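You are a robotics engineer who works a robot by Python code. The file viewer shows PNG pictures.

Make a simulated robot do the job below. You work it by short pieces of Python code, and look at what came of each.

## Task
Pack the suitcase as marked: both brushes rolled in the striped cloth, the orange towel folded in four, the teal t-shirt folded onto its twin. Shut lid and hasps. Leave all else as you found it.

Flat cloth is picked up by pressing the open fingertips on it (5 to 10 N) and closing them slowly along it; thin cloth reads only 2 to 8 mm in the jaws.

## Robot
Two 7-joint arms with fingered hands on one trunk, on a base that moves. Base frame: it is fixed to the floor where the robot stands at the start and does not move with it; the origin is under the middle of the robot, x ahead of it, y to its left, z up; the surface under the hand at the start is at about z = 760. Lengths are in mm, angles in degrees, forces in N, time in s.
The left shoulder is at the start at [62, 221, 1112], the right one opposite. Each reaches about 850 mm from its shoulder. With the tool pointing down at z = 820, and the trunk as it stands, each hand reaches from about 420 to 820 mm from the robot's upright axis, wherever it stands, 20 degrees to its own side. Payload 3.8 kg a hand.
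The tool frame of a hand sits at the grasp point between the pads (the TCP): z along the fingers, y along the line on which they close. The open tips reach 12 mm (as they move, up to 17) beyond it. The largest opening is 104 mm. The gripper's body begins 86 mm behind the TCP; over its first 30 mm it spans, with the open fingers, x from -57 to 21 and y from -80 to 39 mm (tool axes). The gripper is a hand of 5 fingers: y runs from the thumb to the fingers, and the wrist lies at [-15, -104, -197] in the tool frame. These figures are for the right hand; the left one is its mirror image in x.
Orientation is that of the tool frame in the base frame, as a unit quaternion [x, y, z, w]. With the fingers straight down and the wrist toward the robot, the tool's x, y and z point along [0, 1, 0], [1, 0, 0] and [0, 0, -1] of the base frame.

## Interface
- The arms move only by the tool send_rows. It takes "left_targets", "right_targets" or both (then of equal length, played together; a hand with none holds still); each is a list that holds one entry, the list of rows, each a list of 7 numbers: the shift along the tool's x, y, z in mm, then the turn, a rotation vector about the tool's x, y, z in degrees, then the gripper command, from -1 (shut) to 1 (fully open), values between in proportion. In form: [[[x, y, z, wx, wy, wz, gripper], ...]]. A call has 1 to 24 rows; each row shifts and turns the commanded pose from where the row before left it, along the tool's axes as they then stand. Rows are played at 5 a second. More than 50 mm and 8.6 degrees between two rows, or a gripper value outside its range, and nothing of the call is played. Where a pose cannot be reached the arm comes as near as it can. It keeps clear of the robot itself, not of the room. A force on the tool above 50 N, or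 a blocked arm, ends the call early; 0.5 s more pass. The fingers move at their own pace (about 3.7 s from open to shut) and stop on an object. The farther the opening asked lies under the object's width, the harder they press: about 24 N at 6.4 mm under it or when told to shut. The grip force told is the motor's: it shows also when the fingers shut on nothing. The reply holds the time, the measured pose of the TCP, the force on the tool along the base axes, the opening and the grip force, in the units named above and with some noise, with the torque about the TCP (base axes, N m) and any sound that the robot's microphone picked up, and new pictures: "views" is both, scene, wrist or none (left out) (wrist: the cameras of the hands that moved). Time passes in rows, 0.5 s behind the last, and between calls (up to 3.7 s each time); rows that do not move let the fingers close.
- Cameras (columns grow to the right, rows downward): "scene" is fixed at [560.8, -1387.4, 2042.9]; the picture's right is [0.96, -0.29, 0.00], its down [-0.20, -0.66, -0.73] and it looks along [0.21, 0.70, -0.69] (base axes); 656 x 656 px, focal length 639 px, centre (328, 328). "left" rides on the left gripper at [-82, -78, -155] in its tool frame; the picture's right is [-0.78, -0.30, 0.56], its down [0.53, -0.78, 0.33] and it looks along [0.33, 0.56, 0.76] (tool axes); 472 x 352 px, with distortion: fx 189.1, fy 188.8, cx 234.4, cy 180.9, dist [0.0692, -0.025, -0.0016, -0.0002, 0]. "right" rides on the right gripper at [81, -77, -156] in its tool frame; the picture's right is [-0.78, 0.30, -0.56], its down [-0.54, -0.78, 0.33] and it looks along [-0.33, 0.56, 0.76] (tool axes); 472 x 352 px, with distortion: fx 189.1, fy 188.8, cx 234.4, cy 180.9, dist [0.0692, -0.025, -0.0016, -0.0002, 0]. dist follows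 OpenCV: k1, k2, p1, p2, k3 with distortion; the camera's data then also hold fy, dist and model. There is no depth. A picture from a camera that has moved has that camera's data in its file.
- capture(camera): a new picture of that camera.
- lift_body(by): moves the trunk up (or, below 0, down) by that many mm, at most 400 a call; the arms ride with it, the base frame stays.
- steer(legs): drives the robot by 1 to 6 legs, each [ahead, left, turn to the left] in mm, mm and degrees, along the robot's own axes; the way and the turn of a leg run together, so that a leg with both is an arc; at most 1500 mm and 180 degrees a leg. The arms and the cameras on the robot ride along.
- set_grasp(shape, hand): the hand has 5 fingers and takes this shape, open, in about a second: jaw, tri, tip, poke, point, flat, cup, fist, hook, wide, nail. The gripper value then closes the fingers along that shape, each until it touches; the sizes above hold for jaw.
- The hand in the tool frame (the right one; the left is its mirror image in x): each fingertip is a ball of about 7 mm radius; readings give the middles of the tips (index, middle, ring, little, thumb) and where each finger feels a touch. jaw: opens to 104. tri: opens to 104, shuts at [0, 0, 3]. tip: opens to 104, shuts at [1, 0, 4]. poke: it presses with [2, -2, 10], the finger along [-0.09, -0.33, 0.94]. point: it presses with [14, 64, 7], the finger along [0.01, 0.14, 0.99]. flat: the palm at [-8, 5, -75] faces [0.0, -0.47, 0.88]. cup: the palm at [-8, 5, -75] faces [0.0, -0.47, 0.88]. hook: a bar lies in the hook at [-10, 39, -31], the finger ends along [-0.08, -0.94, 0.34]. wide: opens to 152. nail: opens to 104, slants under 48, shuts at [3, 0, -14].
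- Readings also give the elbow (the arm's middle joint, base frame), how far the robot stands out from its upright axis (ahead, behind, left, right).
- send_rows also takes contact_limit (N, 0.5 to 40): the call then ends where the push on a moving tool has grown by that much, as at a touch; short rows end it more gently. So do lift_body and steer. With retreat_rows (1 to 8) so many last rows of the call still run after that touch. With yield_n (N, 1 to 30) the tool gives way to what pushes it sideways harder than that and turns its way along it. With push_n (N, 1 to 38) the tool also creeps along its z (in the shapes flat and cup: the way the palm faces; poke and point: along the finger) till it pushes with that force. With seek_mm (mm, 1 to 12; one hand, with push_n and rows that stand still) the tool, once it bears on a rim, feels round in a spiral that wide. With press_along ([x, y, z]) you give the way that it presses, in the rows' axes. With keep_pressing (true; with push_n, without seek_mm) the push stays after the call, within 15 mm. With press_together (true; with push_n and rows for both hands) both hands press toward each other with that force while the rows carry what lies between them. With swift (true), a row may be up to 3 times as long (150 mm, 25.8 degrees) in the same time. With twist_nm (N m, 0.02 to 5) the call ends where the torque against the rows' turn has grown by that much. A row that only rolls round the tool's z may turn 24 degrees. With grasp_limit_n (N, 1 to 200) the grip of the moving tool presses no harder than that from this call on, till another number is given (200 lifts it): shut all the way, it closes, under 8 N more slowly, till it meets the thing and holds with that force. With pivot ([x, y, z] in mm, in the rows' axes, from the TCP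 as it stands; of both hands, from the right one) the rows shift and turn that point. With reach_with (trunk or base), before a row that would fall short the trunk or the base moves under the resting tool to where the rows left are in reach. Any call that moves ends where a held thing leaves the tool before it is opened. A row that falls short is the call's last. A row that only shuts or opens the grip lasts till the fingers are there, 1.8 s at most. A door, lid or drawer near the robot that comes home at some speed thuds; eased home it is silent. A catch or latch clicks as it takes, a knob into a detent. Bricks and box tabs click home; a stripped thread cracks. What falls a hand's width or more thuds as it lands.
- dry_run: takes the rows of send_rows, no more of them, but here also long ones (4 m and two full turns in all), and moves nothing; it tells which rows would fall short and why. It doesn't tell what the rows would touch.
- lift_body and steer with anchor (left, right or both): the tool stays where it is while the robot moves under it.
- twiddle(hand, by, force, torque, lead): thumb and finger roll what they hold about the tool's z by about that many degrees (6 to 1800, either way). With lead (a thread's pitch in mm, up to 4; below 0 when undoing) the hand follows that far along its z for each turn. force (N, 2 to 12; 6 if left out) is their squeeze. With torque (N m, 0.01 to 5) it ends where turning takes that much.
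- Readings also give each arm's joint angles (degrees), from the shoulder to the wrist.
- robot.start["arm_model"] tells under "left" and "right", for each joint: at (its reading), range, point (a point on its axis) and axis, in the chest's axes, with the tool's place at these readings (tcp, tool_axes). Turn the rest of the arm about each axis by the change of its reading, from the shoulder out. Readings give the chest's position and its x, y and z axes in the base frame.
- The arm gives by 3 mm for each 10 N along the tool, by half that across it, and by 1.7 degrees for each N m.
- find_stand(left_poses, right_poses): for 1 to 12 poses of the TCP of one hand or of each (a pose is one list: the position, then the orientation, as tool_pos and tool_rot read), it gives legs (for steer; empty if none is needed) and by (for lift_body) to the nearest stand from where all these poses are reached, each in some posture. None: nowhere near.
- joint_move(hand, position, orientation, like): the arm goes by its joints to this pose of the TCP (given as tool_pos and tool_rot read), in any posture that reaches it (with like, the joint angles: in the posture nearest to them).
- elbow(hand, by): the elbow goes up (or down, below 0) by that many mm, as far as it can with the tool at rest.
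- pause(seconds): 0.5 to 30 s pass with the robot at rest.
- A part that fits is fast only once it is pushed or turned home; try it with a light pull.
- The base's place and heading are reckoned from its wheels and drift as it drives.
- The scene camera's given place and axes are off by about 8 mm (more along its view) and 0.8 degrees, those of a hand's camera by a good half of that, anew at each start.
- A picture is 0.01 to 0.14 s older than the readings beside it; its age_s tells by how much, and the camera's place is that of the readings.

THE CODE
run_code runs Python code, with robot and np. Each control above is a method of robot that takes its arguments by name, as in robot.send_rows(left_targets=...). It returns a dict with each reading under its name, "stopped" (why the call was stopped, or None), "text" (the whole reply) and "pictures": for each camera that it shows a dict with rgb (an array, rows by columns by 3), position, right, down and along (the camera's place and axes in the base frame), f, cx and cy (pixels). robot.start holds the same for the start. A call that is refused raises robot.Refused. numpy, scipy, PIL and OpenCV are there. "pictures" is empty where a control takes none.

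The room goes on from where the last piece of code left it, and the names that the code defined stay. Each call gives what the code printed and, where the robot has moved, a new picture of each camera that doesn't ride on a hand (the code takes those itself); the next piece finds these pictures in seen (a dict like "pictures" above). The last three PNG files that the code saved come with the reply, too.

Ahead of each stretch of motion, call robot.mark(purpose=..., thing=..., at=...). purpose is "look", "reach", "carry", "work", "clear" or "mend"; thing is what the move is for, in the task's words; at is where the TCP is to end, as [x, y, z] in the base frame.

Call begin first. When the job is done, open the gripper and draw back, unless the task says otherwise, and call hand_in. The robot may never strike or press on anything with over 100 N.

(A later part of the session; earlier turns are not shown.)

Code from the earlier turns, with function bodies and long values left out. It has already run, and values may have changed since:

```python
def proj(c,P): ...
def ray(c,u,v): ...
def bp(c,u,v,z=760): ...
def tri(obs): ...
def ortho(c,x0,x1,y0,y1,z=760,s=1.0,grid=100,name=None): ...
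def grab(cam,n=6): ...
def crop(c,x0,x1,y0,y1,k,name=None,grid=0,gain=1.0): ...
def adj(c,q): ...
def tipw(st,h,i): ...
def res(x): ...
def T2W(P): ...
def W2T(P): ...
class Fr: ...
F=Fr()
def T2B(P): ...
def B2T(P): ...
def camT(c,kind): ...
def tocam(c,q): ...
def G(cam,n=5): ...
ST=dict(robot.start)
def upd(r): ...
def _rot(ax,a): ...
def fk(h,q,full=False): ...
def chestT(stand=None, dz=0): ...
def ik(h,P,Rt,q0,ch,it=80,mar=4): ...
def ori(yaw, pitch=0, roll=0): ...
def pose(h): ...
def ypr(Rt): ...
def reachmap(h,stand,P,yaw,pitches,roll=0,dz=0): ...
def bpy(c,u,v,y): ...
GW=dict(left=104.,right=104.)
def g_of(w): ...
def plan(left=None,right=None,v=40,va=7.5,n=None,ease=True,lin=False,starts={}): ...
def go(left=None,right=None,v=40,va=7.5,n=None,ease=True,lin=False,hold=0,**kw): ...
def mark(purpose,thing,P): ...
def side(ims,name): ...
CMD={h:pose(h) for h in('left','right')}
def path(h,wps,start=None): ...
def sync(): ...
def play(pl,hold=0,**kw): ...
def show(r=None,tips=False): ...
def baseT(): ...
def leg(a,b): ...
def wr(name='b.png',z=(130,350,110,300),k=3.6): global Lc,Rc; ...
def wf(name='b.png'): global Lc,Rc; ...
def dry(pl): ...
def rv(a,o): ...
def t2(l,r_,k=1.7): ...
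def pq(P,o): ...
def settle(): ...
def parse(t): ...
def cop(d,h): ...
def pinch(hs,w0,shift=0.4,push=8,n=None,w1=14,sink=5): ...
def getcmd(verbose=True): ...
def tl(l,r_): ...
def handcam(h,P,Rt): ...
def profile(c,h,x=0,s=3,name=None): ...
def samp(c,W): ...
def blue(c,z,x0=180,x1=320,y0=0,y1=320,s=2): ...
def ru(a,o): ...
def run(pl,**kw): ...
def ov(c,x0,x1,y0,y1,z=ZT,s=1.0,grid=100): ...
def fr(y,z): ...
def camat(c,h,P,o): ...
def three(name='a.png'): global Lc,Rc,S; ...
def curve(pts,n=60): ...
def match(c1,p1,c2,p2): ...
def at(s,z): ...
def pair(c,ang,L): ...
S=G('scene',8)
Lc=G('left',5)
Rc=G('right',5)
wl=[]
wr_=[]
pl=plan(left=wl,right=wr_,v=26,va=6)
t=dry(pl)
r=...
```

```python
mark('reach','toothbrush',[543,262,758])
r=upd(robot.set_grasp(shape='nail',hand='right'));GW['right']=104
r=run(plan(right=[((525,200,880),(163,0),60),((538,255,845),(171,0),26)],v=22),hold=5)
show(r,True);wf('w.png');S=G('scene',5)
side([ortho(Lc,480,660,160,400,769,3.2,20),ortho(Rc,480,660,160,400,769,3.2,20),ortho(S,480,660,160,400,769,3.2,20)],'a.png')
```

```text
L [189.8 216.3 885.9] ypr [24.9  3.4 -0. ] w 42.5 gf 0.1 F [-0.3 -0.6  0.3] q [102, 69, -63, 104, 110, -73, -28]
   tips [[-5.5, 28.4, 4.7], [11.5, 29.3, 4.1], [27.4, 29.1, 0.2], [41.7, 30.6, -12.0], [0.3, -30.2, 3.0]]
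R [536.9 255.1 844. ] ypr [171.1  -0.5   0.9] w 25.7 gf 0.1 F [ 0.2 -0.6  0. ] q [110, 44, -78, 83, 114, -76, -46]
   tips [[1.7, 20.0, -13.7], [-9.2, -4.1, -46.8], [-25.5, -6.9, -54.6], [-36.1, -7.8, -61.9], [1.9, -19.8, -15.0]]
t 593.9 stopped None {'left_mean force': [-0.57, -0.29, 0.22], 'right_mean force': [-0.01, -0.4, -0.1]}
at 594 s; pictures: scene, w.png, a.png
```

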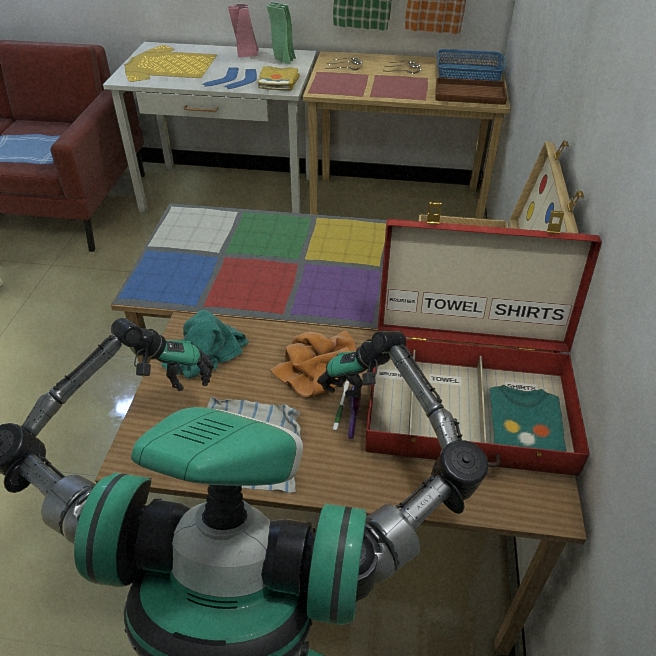

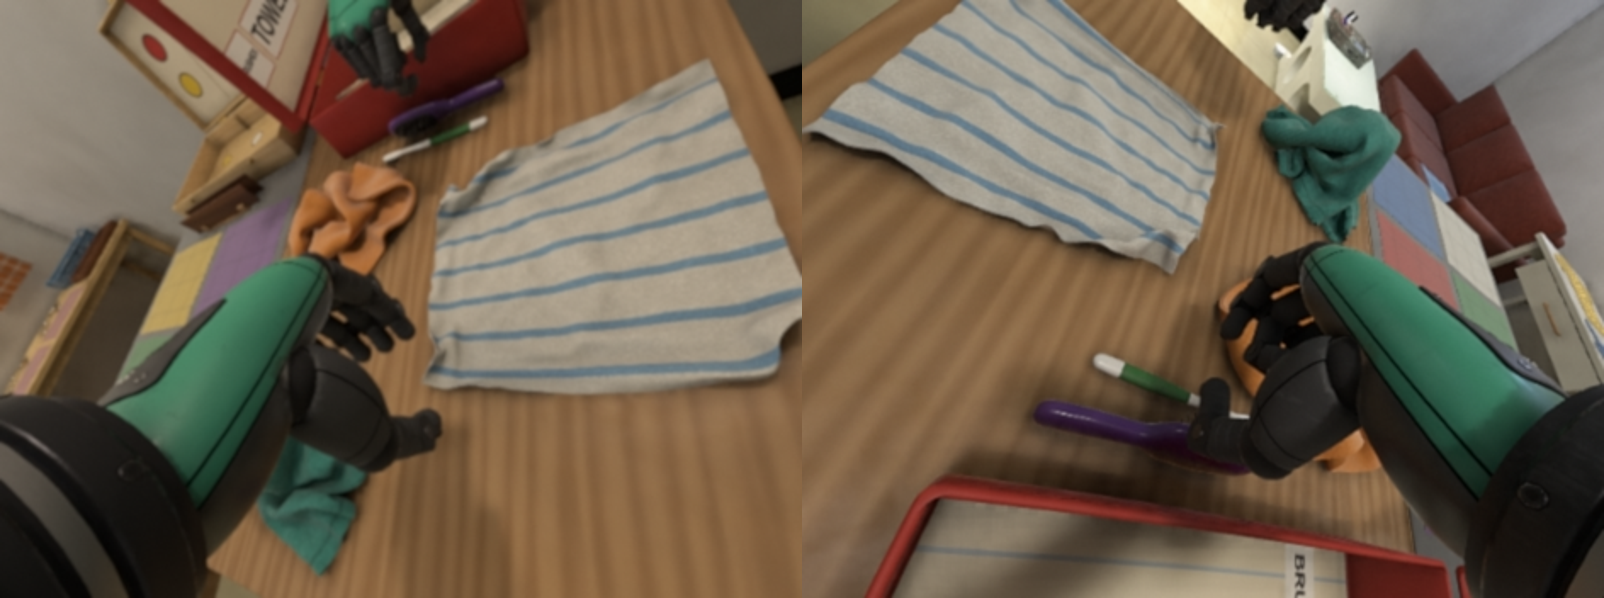

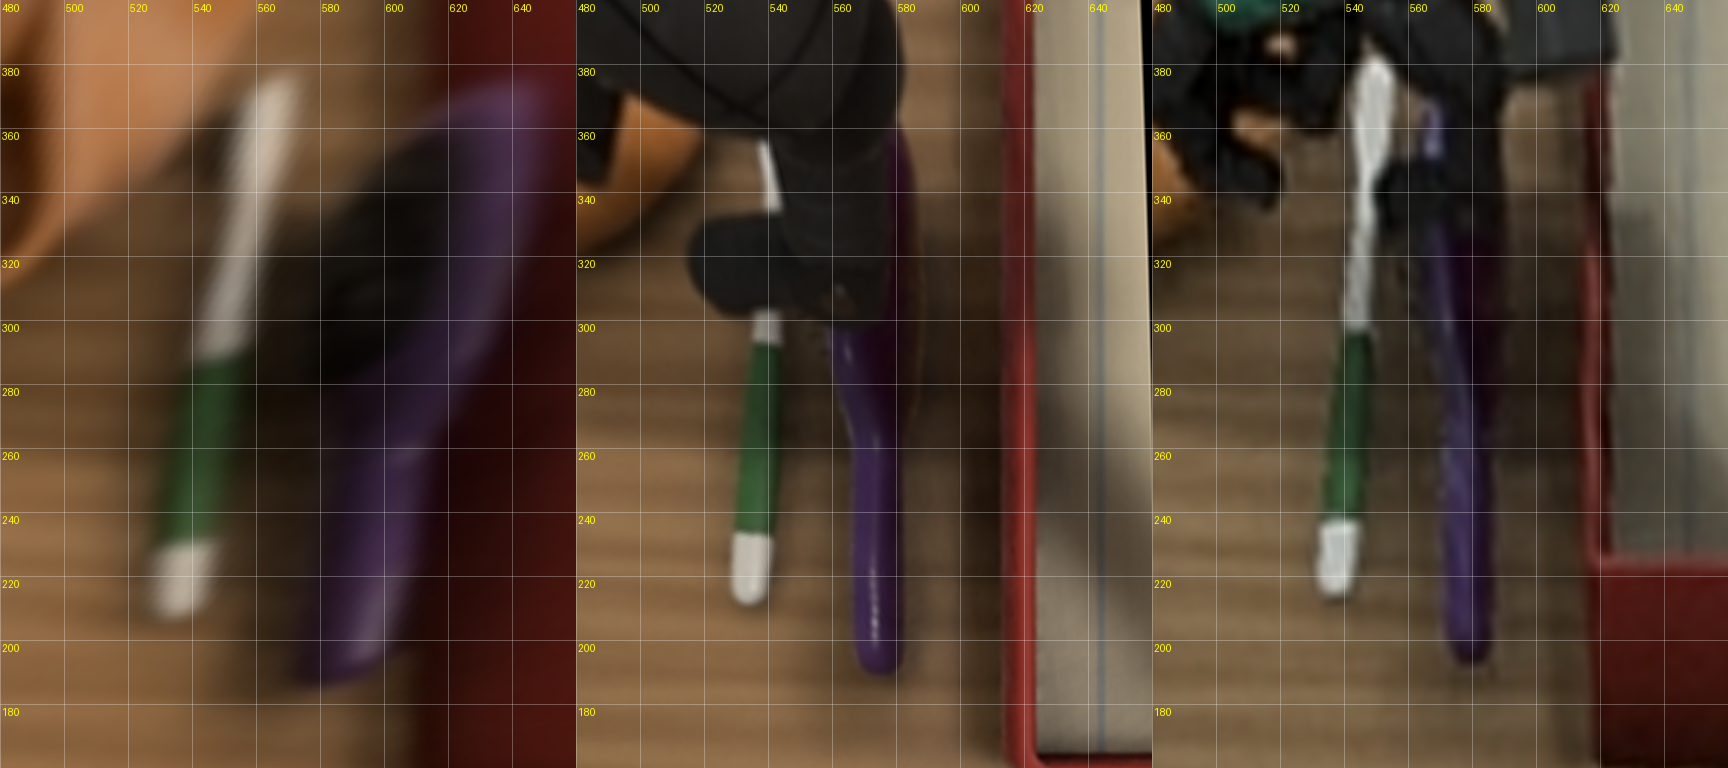

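```python
mark('reach','hairbrush',[570,292,795])
r=upd(robot.set_grasp(shape='jaw',hand='right'));GW['right']=104
r=upd(robot.set_grasp(shape='nail',hand='left'));GW['left']=104
pl=plan(right=[((548,280,855),(176,-12),50),((562,292,835),(180,-22),38)],left=[((240,215,880),(18,3),50),((300,225,870),(12,2),26)],v=25,va=6)
r=run(pl,hold=5);show(r,True);wf('w.png')
side([crop(Rc,150,340,170,330,5,gain=1.4,grid=10),crop(Lc,170,330,20,130,5,gain=1.4,grid=10)],'a.png')
```

```text
L [300.2 226.1 869.6] ypr [11.7  1.4 -0.1] w 26.7 gf 0.1 F [-0.6 -0.6  0.2] q [104, 50, -67, 98, 106, -74, -29]
   tips [[-2.1, 19.9, -14.2], [8.6, -3.7, -47.0], [24.9, -6.7, -54.5], [36.8, -7.8, -61.7], [-2.0, -21.1, -15.2]]
R [561.1 292.7 833.6] ypr [-180.   -22.6    0.7] w 36.6 gf 0.1 F [ 0.2 -0.4  0.3] q [117, 28, -87, 63, 105, -90, -56]
   tips [[5.9, 25.5, 4.0], [-11.7, 25.1, 4.6], [-26.9, 27.5, 0.0], [-42.9, 29.3, -11.9], [0.6, -26.2, 3.2]]
t 598.8 stopped None {'left_mean force': [-0.6, -0.24, 0.27], 'right_mean force': [-0.01, -0.33, 0.21]}
at 599 s; pictures: scene, w.png, a.png
```

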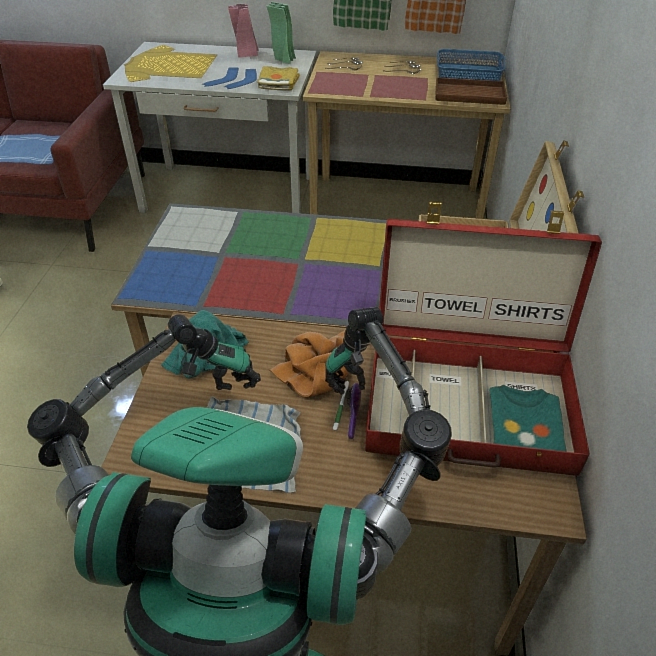

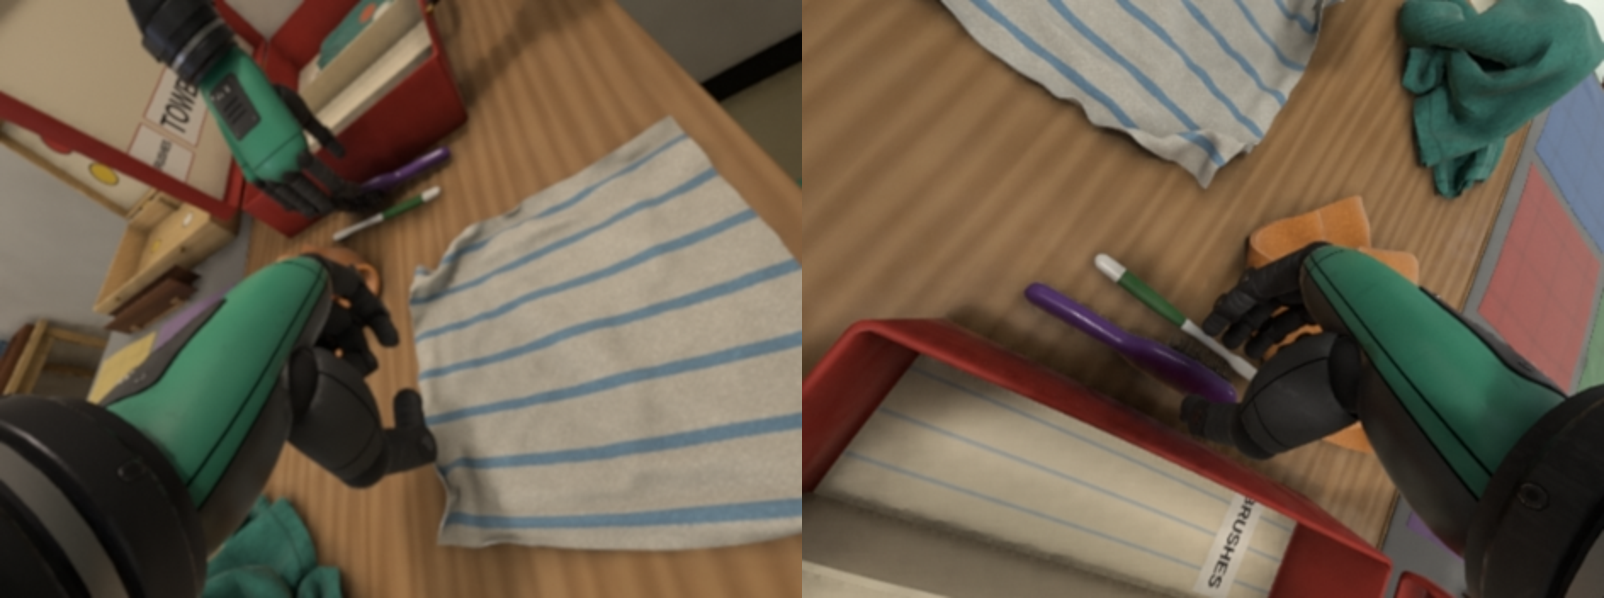

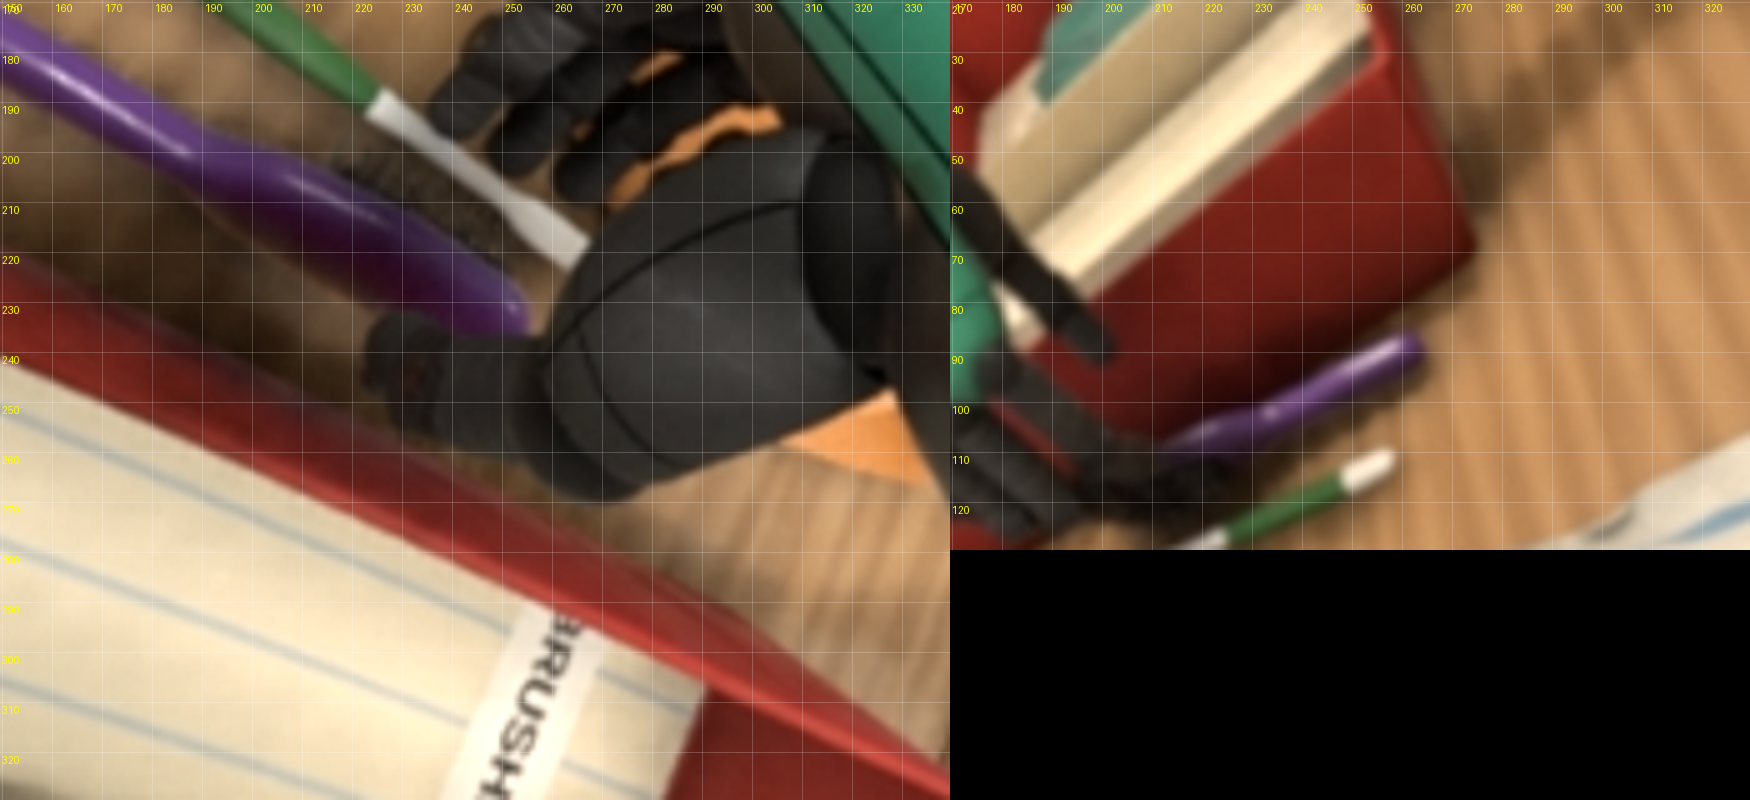

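```python
for p,z in[((222,209),803),((218,226),766),((232,204),785),((253,234),790),((137,171),780),((190,202),785),((224,190),769)]: print(p,bp(Rc,*p,z))
print(tri([(Rc,135.5,169.5),(Lc,264,89)]),tri([(Rc,187,200),(Lc,233.5,102)]),tri([(Rc,224,190),(Lc,224.5,127)]))
```

```text
(222, 209) [563.3 290.4 803. ]
(218, 226) [582.8 311.3 766. ]
(232, 204) [550.6 305.7 785. ]
(253, 234) [569.7 349.3 790. ]
(137, 171) [572.6 195.2 780. ]
(190, 202) [573.9 258.8 785. ]
(224, 190) [538.5 292.5 769. ]
(array([572.8, 188.8, 774.9]), [4.095105420878665, 4.095105420878598]) (array([574.2, 250.9, 789.4]), [2.9926771648124184, 2.9926771648123305]) (array([540.2, 287.8, 775.8]), [2.4240985409687577, 2.4240985409687674])
at 599 s; pictures: none, as the robot has not moved
```

```python
r=run(plan(right=[((560,298,812),(180,-25),36),((563,299,795),(180,-26),36)],v=10),hold=1)
print(pose('right')[0],F.R.inv().apply(ST['right_contact_force']))
r=go(right=[(None,None,0)],n=1,hold=3,grasp_limit_n=10);show(r,True)
r=go(right=[((559,297,815),None,0)],n=2,ease=False,hold=1);show(r,True);wf('w.png')
```

```text
[563.2 299.3 794.1] [-0.2 -0.3  0.6]
L [300.1 226.  869.6] ypr [11.7  1.4 -0.1] w 26.7 gf 0.0 F [-0.5 -0.6  0.2] q [104, 50, -67, 98, 106, -74, -29]
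   tips [[-2.1, 19.9, -14.2], [8.6, -3.7, -47.0], [24.9, -6.7, -54.5], [36.8, -7.8, -61.7], [-2.0, -21.1, -15.2]]
R [563.2 298.8 793.4] ypr [179.8 -26.7   0.8] w 23.6 gf 10.4 F [-0.  -0.2  0.5] q [114, 26, -89, 62, 100, -88, -56]
   tips [[6.3, 20.1, 4.2], [-11.3, 19.3, 3.8], [-27.0, 17.2, -0.3], [-42.7, 17.1, -11.9], [0.7, -17.8, 3.3]]
t 602.1 stopped None {'left_mean force': [-0.7, -0.26, 0.23], 'right_mean force': [0.11, -0.18, 0.33], 'right_touch': [[6.7, 15.0, 3.6], [-12.0, 13.7, 4.1], [-26.8, 11.1, 1.1], None, [0.4, -13.1, 2.7]]}
L [300.2 226.1 869.5] ypr [11.7  1.4 -0.1] w 26.7 gf 0.0 F [-0.4 -0.5  0.2] q [104, 50, -67, 98, 106, -74, -29]
   tips [[-2.1, 19.9, -14.2], [8.6, -3.7, -47.0], [24.9, -6.7, -54.5], [36.8, -7.8, -61.7], [-2.0, -21.1, -15.2]]
R [558.6 297.5 813.6] ypr [179.9 -26.8   0.7] w 23.2 gf 9.8 F [ 0.4 -0.1  0. ] q [116, 25, -90, 61, 102, -90, -56]
   tips [[6.3, 20.1, 4.2], [-11.3, 19.3, 3.8], [-27.2, 15.5, -0.4], [-42.7, 17.1, -11.9], [0.7, -17.8, 3.3]]
t 603.1 stopped None {'right_touch': [[5.8, 14.8, 3.7], [-9.6, 13.1, 3.9], [-27.1, 11.1, -0.4], None, [0.1, -12.5, 3.3]]}
at 603 s; pictures: scene, w.png
```

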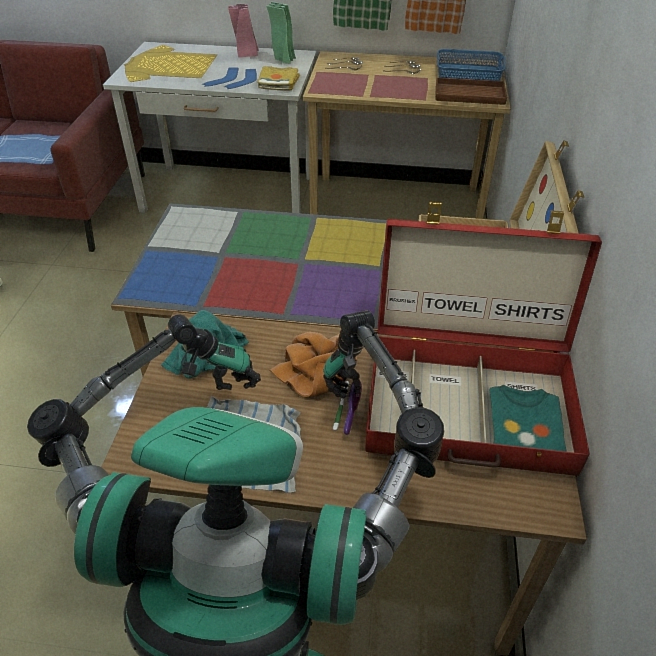

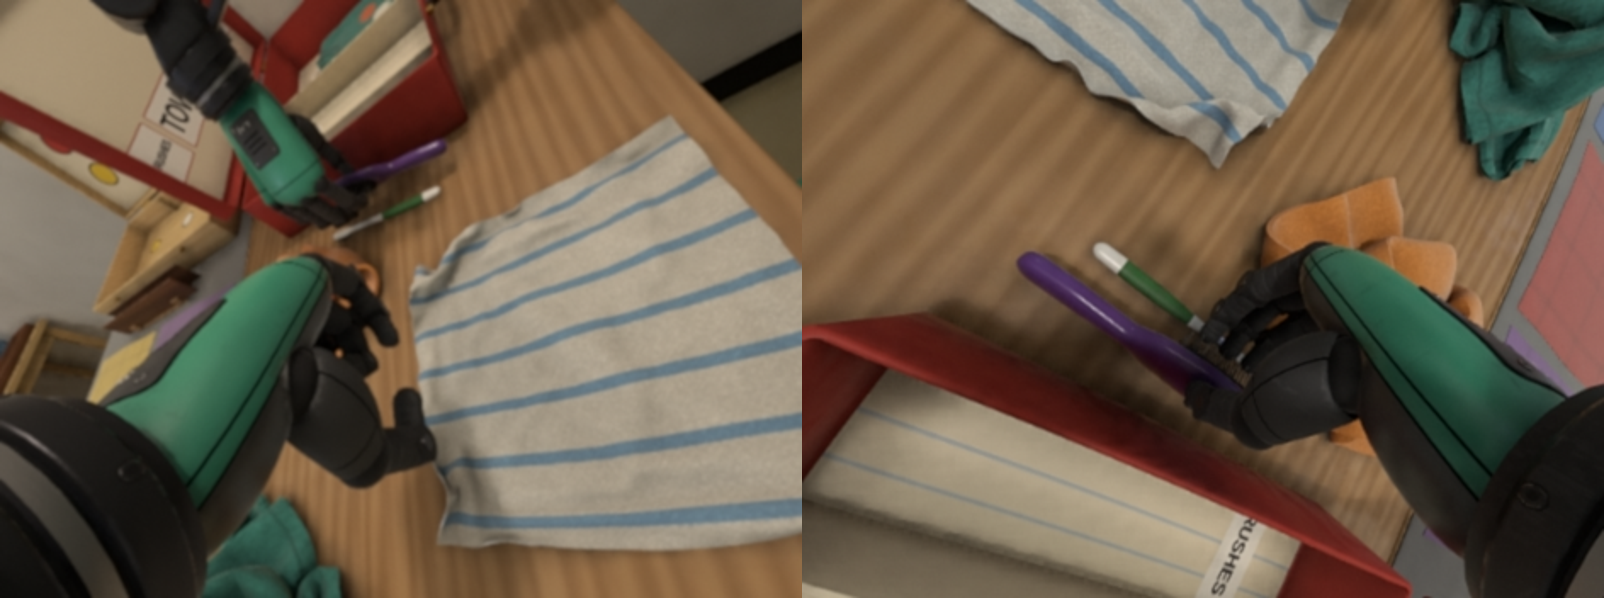

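```python
mark('reach','toothbrush',[538,268,758])
pl=plan(right=[((552,280,865),(174,-22),0),((560,170,885),(150,-15),0),((580,85,880),(128,-12),0),((585,75,878),(125,-12),0)],left=[((302,227,870),(11,1),26),((340,238,865),(8,0),26),((450,258,850),(2,0),26),((530,266,825),(-3,0),26)],v=32,va=7)
r=run(pl,hold=1);show(r);wf('w.png')
ortho(Lc,480,620,180,400,769,4,20,'a.png')
```

```text
!! off by left [-0.8  0.6 -2.5]
L [529.2 266.6 822.5] ypr [-3.1 -0.7 -0.3] w 26.7 gf 0.1 F [-0.4 -0.4  0.1] q [106, 4, -73, 56, 101, -74, -42]
R [584.3  75.7 879.7] ypr [125.2 -12.8   0. ] w 23.2 gf 9.4 F [ 0.1 -0.  -0.2] q [126, 74, -83, 133, 99, -81, 24]
t 606.6 stopped None {'right_touch': [[6.0, 14.4, 4.0], [-10.3, 12.4, 4.1], [-27.2, 11.2, 0.5], None, [-0.4, -12.8, 2.4]]}
at 607 s; pictures: scene, w.png, a.png
```

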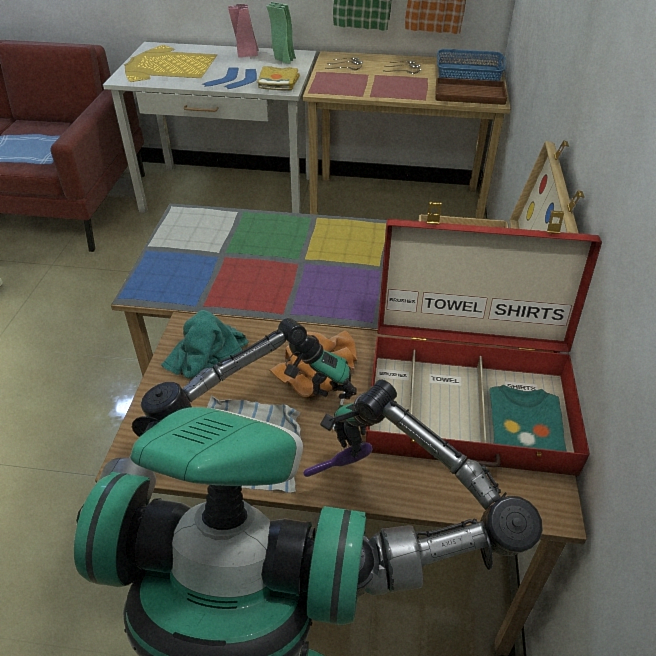

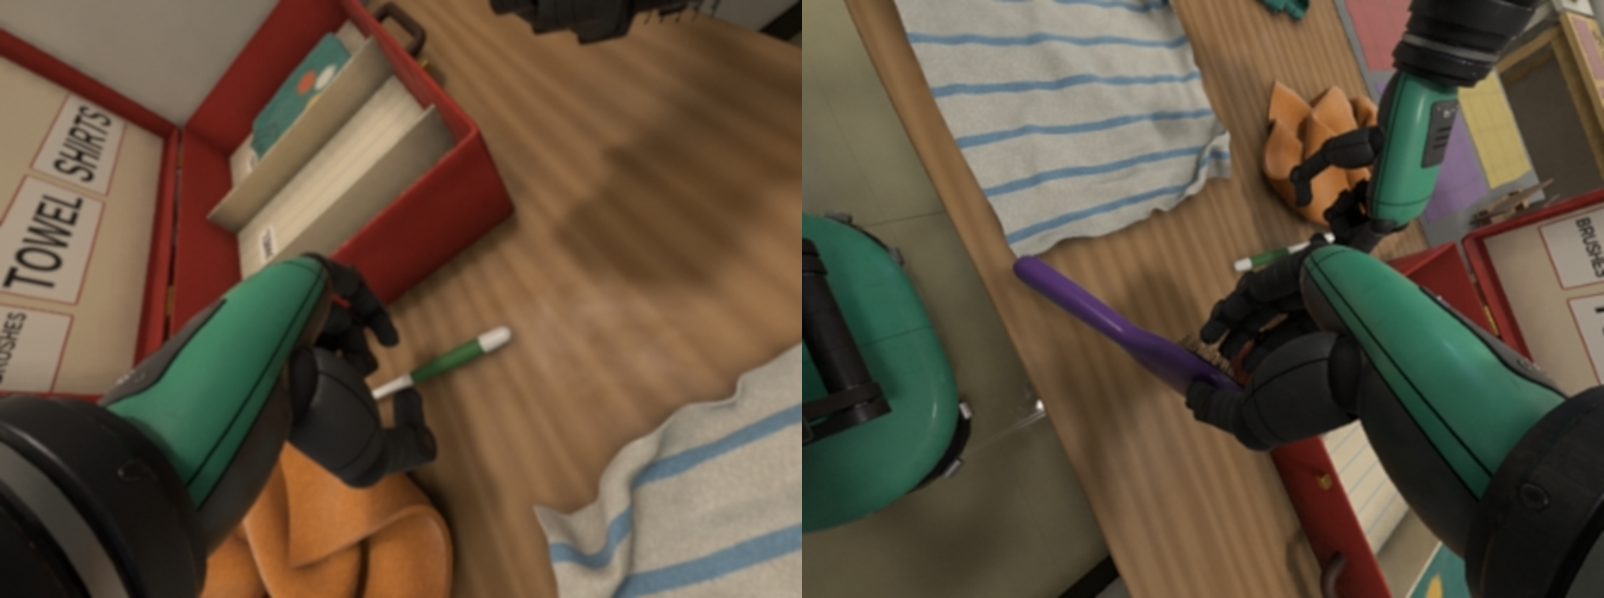

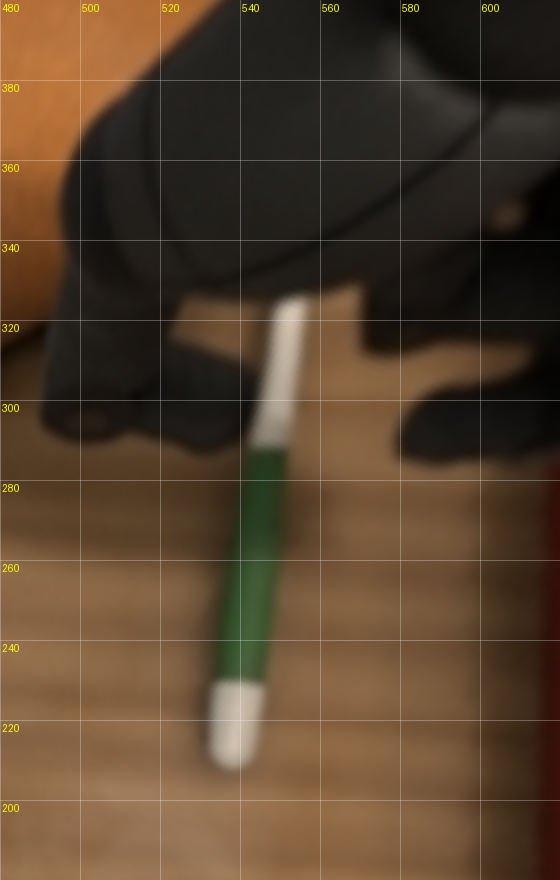

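```python
r=run(plan(left=[((545,269,795),(-7,0),24),((545.5,269,764),(-7,0),24)],v=15),hold=1)
r=go(left=[(None,None,24)],n=4,push_n=3);print(pose('left')[0],ST['left_width'])
r=go(left=[(None,None,0)],n=1,hold=3,push_n=3,grasp_limit_n=7);show(r,True)
getcmd(False)
r=go(left=[(CMD['left'][0]+[0,0,22],None,0)],n=3,ease=False);show(r,True);wf('w.png')
```

```text
[545.4 269.5 757.2] 23.9
L [545.2 269.8 756.8] ypr [-6.9 -0.1 -0.4] w 7.4 gf 7.0 F [-0.6 -0.5  3.3] q [101, -1, -76, 47, 102, -70, -52]
   tips [[-4.7, 9.1, -13.4], [9.7, -3.3, -58.2], [25.2, -4.4, -65.5], [36.7, -6.7, -69.8], [-2.4, -12.7, -16.1]]
R [584.1  75.4 879.8] ypr [125.2 -12.8   0. ] w 22.6 gf 10.1 F [ 0.3 -0.3  0.1] q [126, 74, -83, 133, 99, -81, 24]
   tips [[6.3, 20.1, 4.2], [-11.3, 18.0, 4.2], [-27.2, 16.0, -0.2], [-42.7, 17.1, -11.9], [0.9, -18.6, 3.7]]
t 611.9 stopped None {'left_mean force': [-0.4, -0.24, 3.46], 'left_touch': [[-4.1, 5.1, -12.7], None, None, None, [-2.5, -7.9, -13.1]], 'right_mean force': [0.12, -0.33, -0.14], 'right_touch': [[6.4, 14.7, 4.1], [-10.3, 13.1, 4.4], [-26.1, 10.8, 1.2], None, [0.4, -12.8, 3.3]]}
L [544.6 269.5 778.1] ypr [-6.9 -0.2 -0.3] w 5.3 gf 6.9 F [-0.4 -0.4  0.5] q [103, -1, -74, 48, 102, -72, -51]
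   tips [[-4.2, 8.0, -14.3], [9.7, -3.3, -58.2], [25.1, -4.1, -65.4], [37.4, -5.6, -69.5], [-2.8, -12.7, -14.5]]
R [584.2  75.7 879.8] ypr [125.2 -12.8   0. ] w 22.6 gf 9.5 F [ 0.3 -0.1 -0.4] q [126, 74, -83, 133, 99, -81, 24]
   tips [[6.3, 20.1, 4.2], [-11.3, 18.0, 4.2], [-27.2, 16.0, -0.2], [-42.7, 17.1, -11.9], [0.9, -18.6, 3.7]]
t 613.1 stopped None {'left_touch': [[-3.7, 3.7, -11.9], None, None, None, [-3.6, -7.2, -10.7]], 'right_touch': [[6.2, 15.2, 4.6], [-9.8, 13.7, 3.2], [-25.4, 11.2, 0.5], None, [0.4, -12.8, 2.7]]}
at 613 s; pictures: scene, w.png
```

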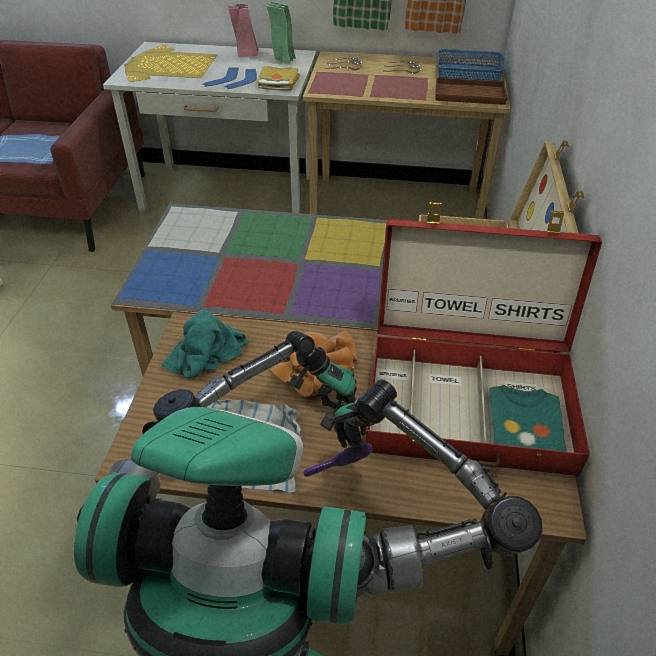

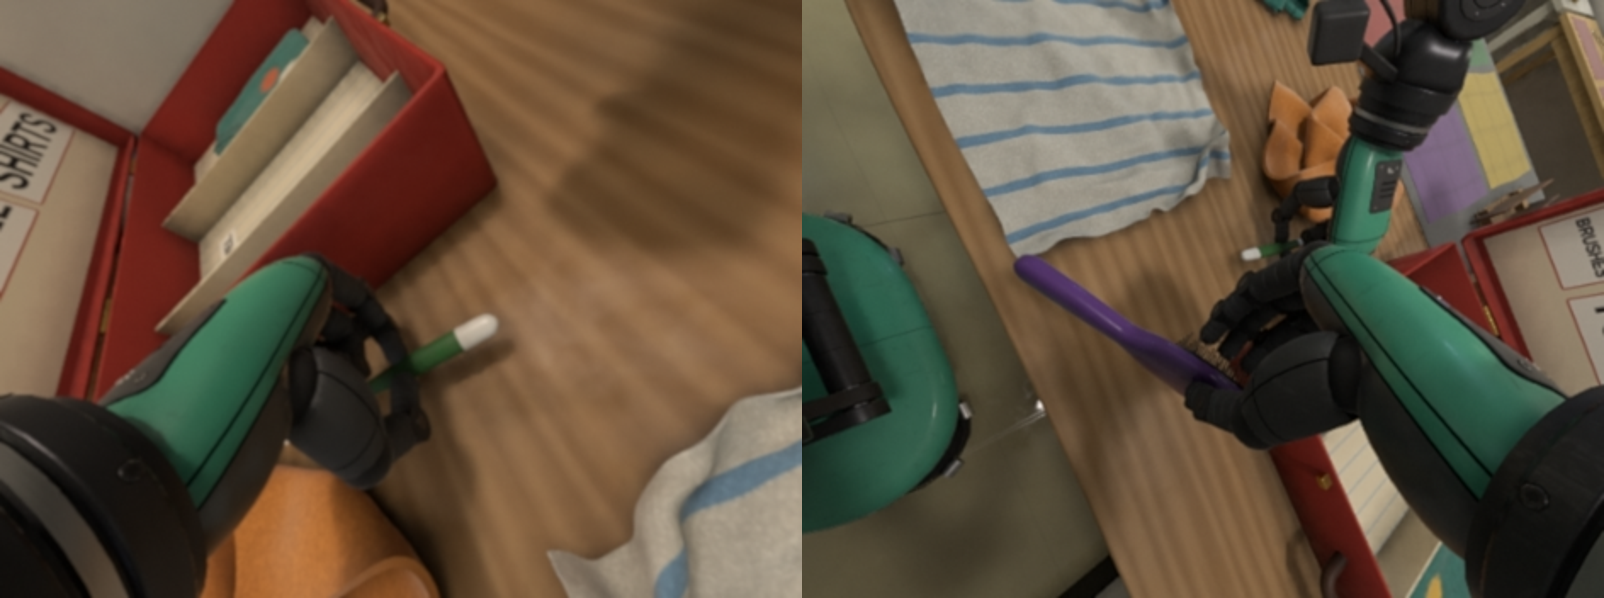

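```python
mark('carry','toothbrush',[356,182,763])
r=run(plan(left=[((535,260,815),(0,0),0),((450,212,820),(45,0),0),((365,184,790),(86,0),0),((356,182,763),(90,0),0)],v=35,va=8),hold=1)
Lc=G('left',3);a=ortho(Lc,190,490,60,300,768,2.6,20);show(r)
r=go(left=[(None,None,20)],n=1,hold=1)
mark('carry','hairbrush',[366,156,797])
pl=plan(left=[((355,182,790),(88,0),22),((280,195,840),(65,0),30),((190,215,875),(35,3),36),((175,220,880),(30,4),36)],
        right=[((578,77,879),(124,-12),0),((520,100,868),(116,-13),0),((420,140,845),(102,-15),0),((368,154,818),(97,-16),0)],v=35,va=8)
r=run(pl);show(r);wf('w.png')
side([a,ortho(Lc,190,490,60,300,768,2.6,20)],'a.png')
```

```text
L [355.3 182.4 762.4] ypr [90.  -0.1  0.1] w 5.3 gf 7.1 F [-0.2 -0.4  0.2] q [108, 40, -91, 123, 50, -86, 87]
R [584.2  76.3 879.8] ypr [125.2 -12.8   0. ] w 22.6 gf 10.2 F [ 0.5 -0.1 -0.3] q [126, 74, -83, 133, 99, -81, 24]
t 616.2 stopped None {'left_touch': [[-4.0, 4.5, -11.6], None, None, None, [-2.6, -7.5, -11.0]], 'right_touch': [[6.6, 14.9, 4.3], [-10.2, 13.0, 3.5], [-27.6, 11.0, 0.8], None, [0.3, -12.6, 2.8]]}
L [174.5 220.3 879.5] ypr [30.   4.2 -0. ] w 35.3 gf 0.1 F [-0.6 -0.3  0. ] q [111, 73, -76, 105, 112, -66, -27]
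R [366.9 154.5 818. ] ypr [ 97.2 -16.3  -0.1] w 22.6 gf 10.2 F [ 0.2 -0.1 -0.3] q [123, 22, -93, 105, 82, -83, 75]
t 620.6 stopped None {'right_touch': [[5.5, 15.0, 3.2], [-9.9, 13.1, 3.8], [-27.0, 11.4, -0.6], None, [-1.4, -13.1, 3.0]]}
at 621 s; pictures: scene, w.png, a.png
```

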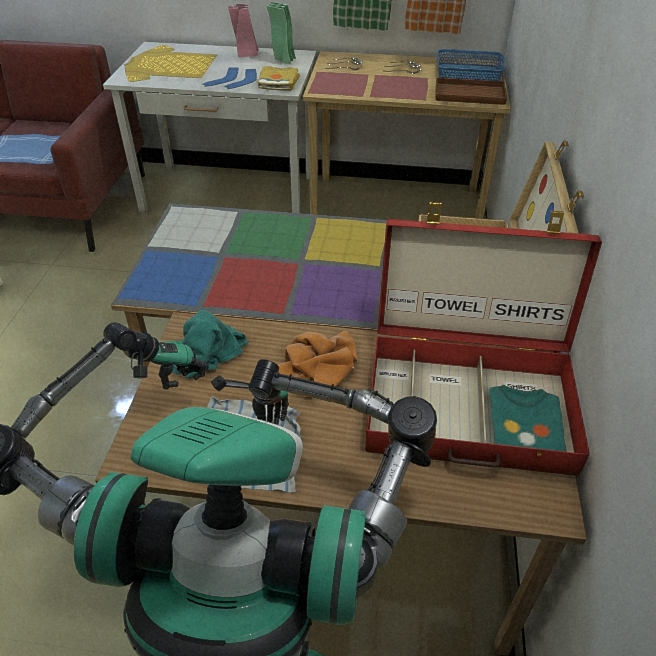

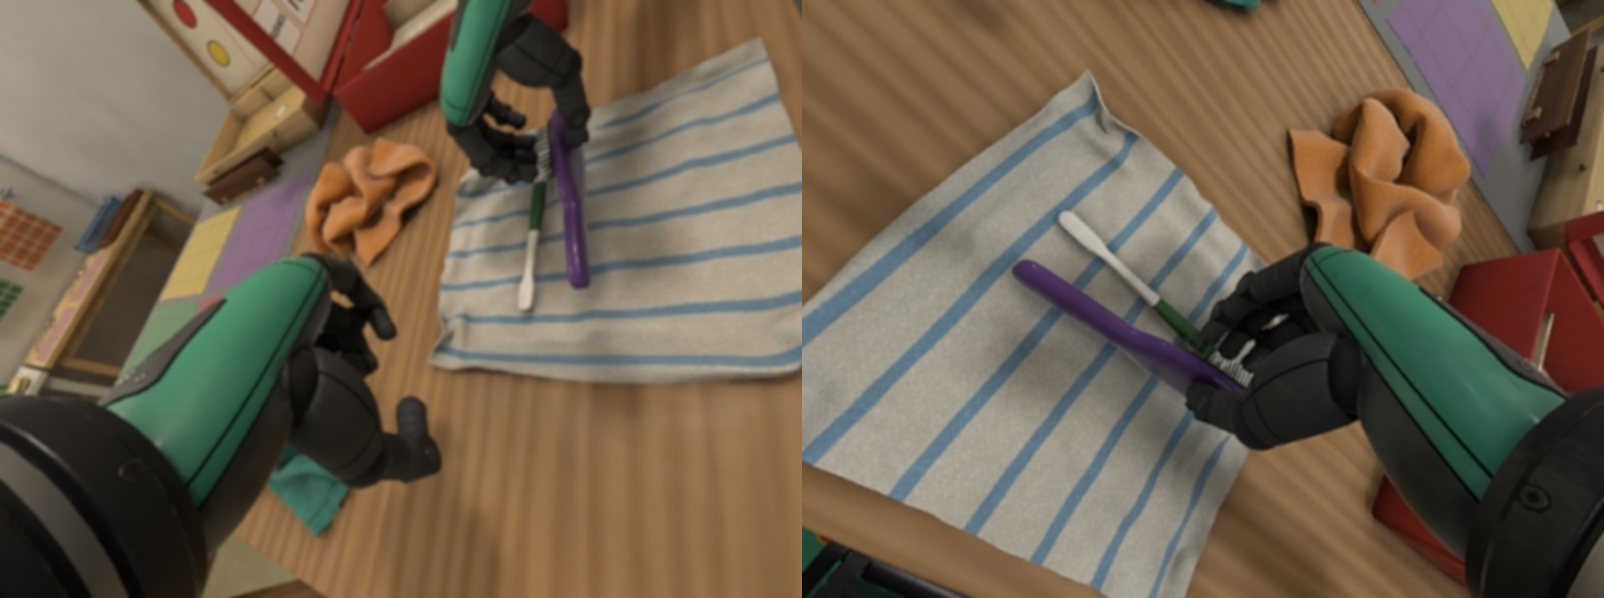

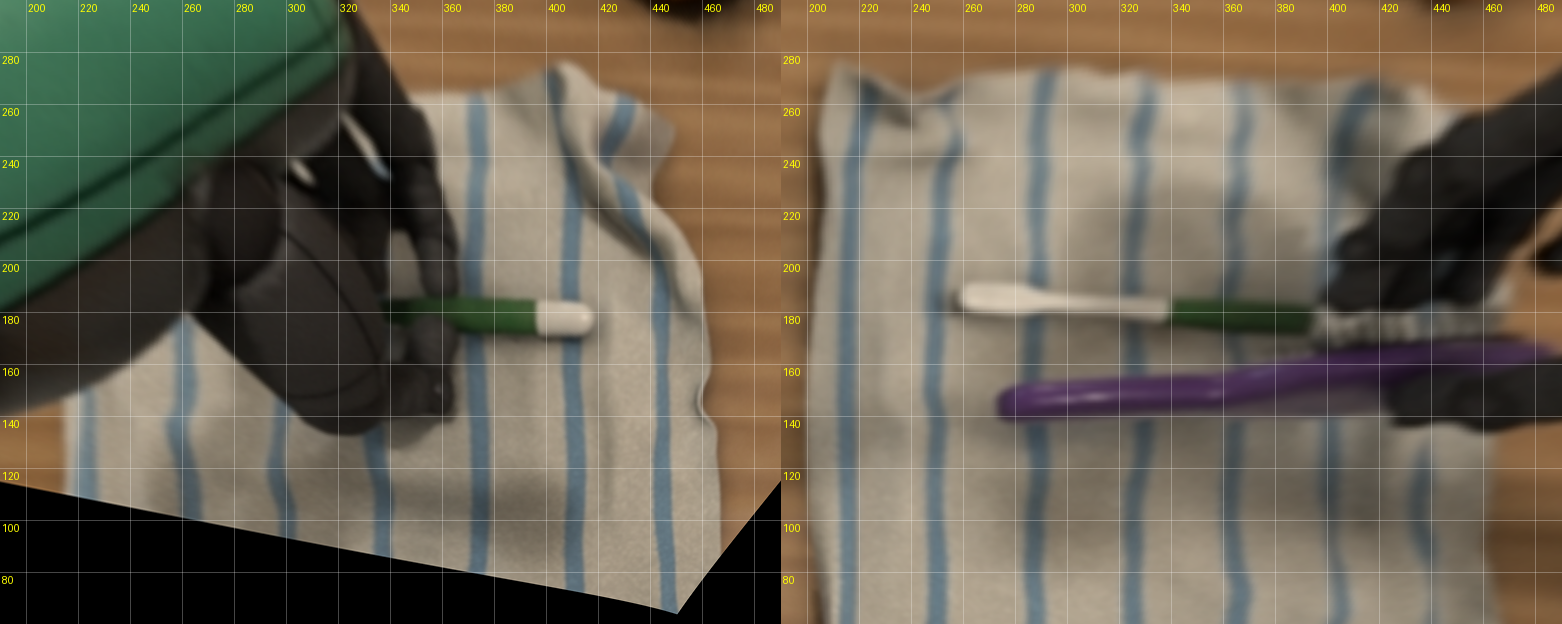

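```python
def t2(l,r_,k=1.7): return tri([(Lc,l[0]/k-.5,l[1]/k-.5),(Rc,(r_[0]-802)/k-.5,r_[1]/k-.5)])
print(t2((580,285),(1016,266)),t2((570,200),(1130,333)))
r=go(right=[((367,157,800),(93,-18),0)],n=3,ease=False)
r=go(right=[((367,157,788),(93,-18),0)],n=4,ease=False,contact_limit=1.5);show(r,True)
r=go(right=[(None,None,36)],n=1,hold=1)
mark('reach','striped cloth',[425,255,780])
getcmd(False)
r=run(plan(right=[(CMD['right'][0]+[0,4,40],(94,-15),38),((470,215,880),(135,0),46)],v=30,va=8),grasp_limit_n=200)
r=upd(robot.set_grasp(shape='jaw',hand='left'));GW['left']=104
show(r);wf('w.png')
side([ortho(Lc,190,490,10,300,768,2.8,20),ortho(Rc,190,490,10,300,768,2.8,20)],'a.png')
```

```text
(array([260.7, 138.5, 798.1]), [2.0710199684108637, 2.0710199684108868]) (array([324.7, 142.7, 813.3]), [1.0213290657909804, 1.0213290657909093])
L [174.6 220.1 879.6] ypr [30.   4.2 -0. ] w 35.3 gf 0.1 F [-0.3 -0.5  0.2] q [111, 73, -76, 105, 112, -66, -26]
   tips [[-1.7, 24.7, -13.9], [8.7, -3.1, -46.8], [25.5, -7.1, -55.1], [36.4, -8.9, -60.9], [-2.5, -26.7, -15.6]]
R [366.6 157.3 796.4] ypr [ 93.1 -18.   -0. ] w 22.6 gf 10.3 F [ 0.3 -0.3  0.9] q [121, 21, -94, 103, 80, -83, 78]
   tips [[6.3, 20.1, 4.2], [-11.0, 18.7, 3.6], [-27.3, 16.2, 0.3], [-42.7, 17.1, -11.9], [1.6, -19.4, 2.5]]
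t 622.8 stopped stopped in row 3 (right hand): the force on the tool changed by as much as was asked; the commanded pose now lies on the row's line, as far along as the tool got {'right_touch': [[6.6, 14.7, 3.8], [-10.4, 13.3, 4.3], [-26.6, 11.7, -0.2], None, [0.1, -13.0, 3.0]]}
L [174.7 220.2 879.6] ypr [30.   4.2 -0. ] w 96.1 gf 0.1 F [-0.3 -0.5  0.2] q [111, 73, -76, 105, 112, -66, -26]
R [470.2 215.4 881. ] ypr [135.   -0.1   0. ] w 45.0 gf 0.0 F [ 0.2 -0.6  0.1] q [119, 48, -83, 108, 90, -65, 16]
t 627.1 stopped None {}
at 627 s; pictures: scene, w.png, a.png
```

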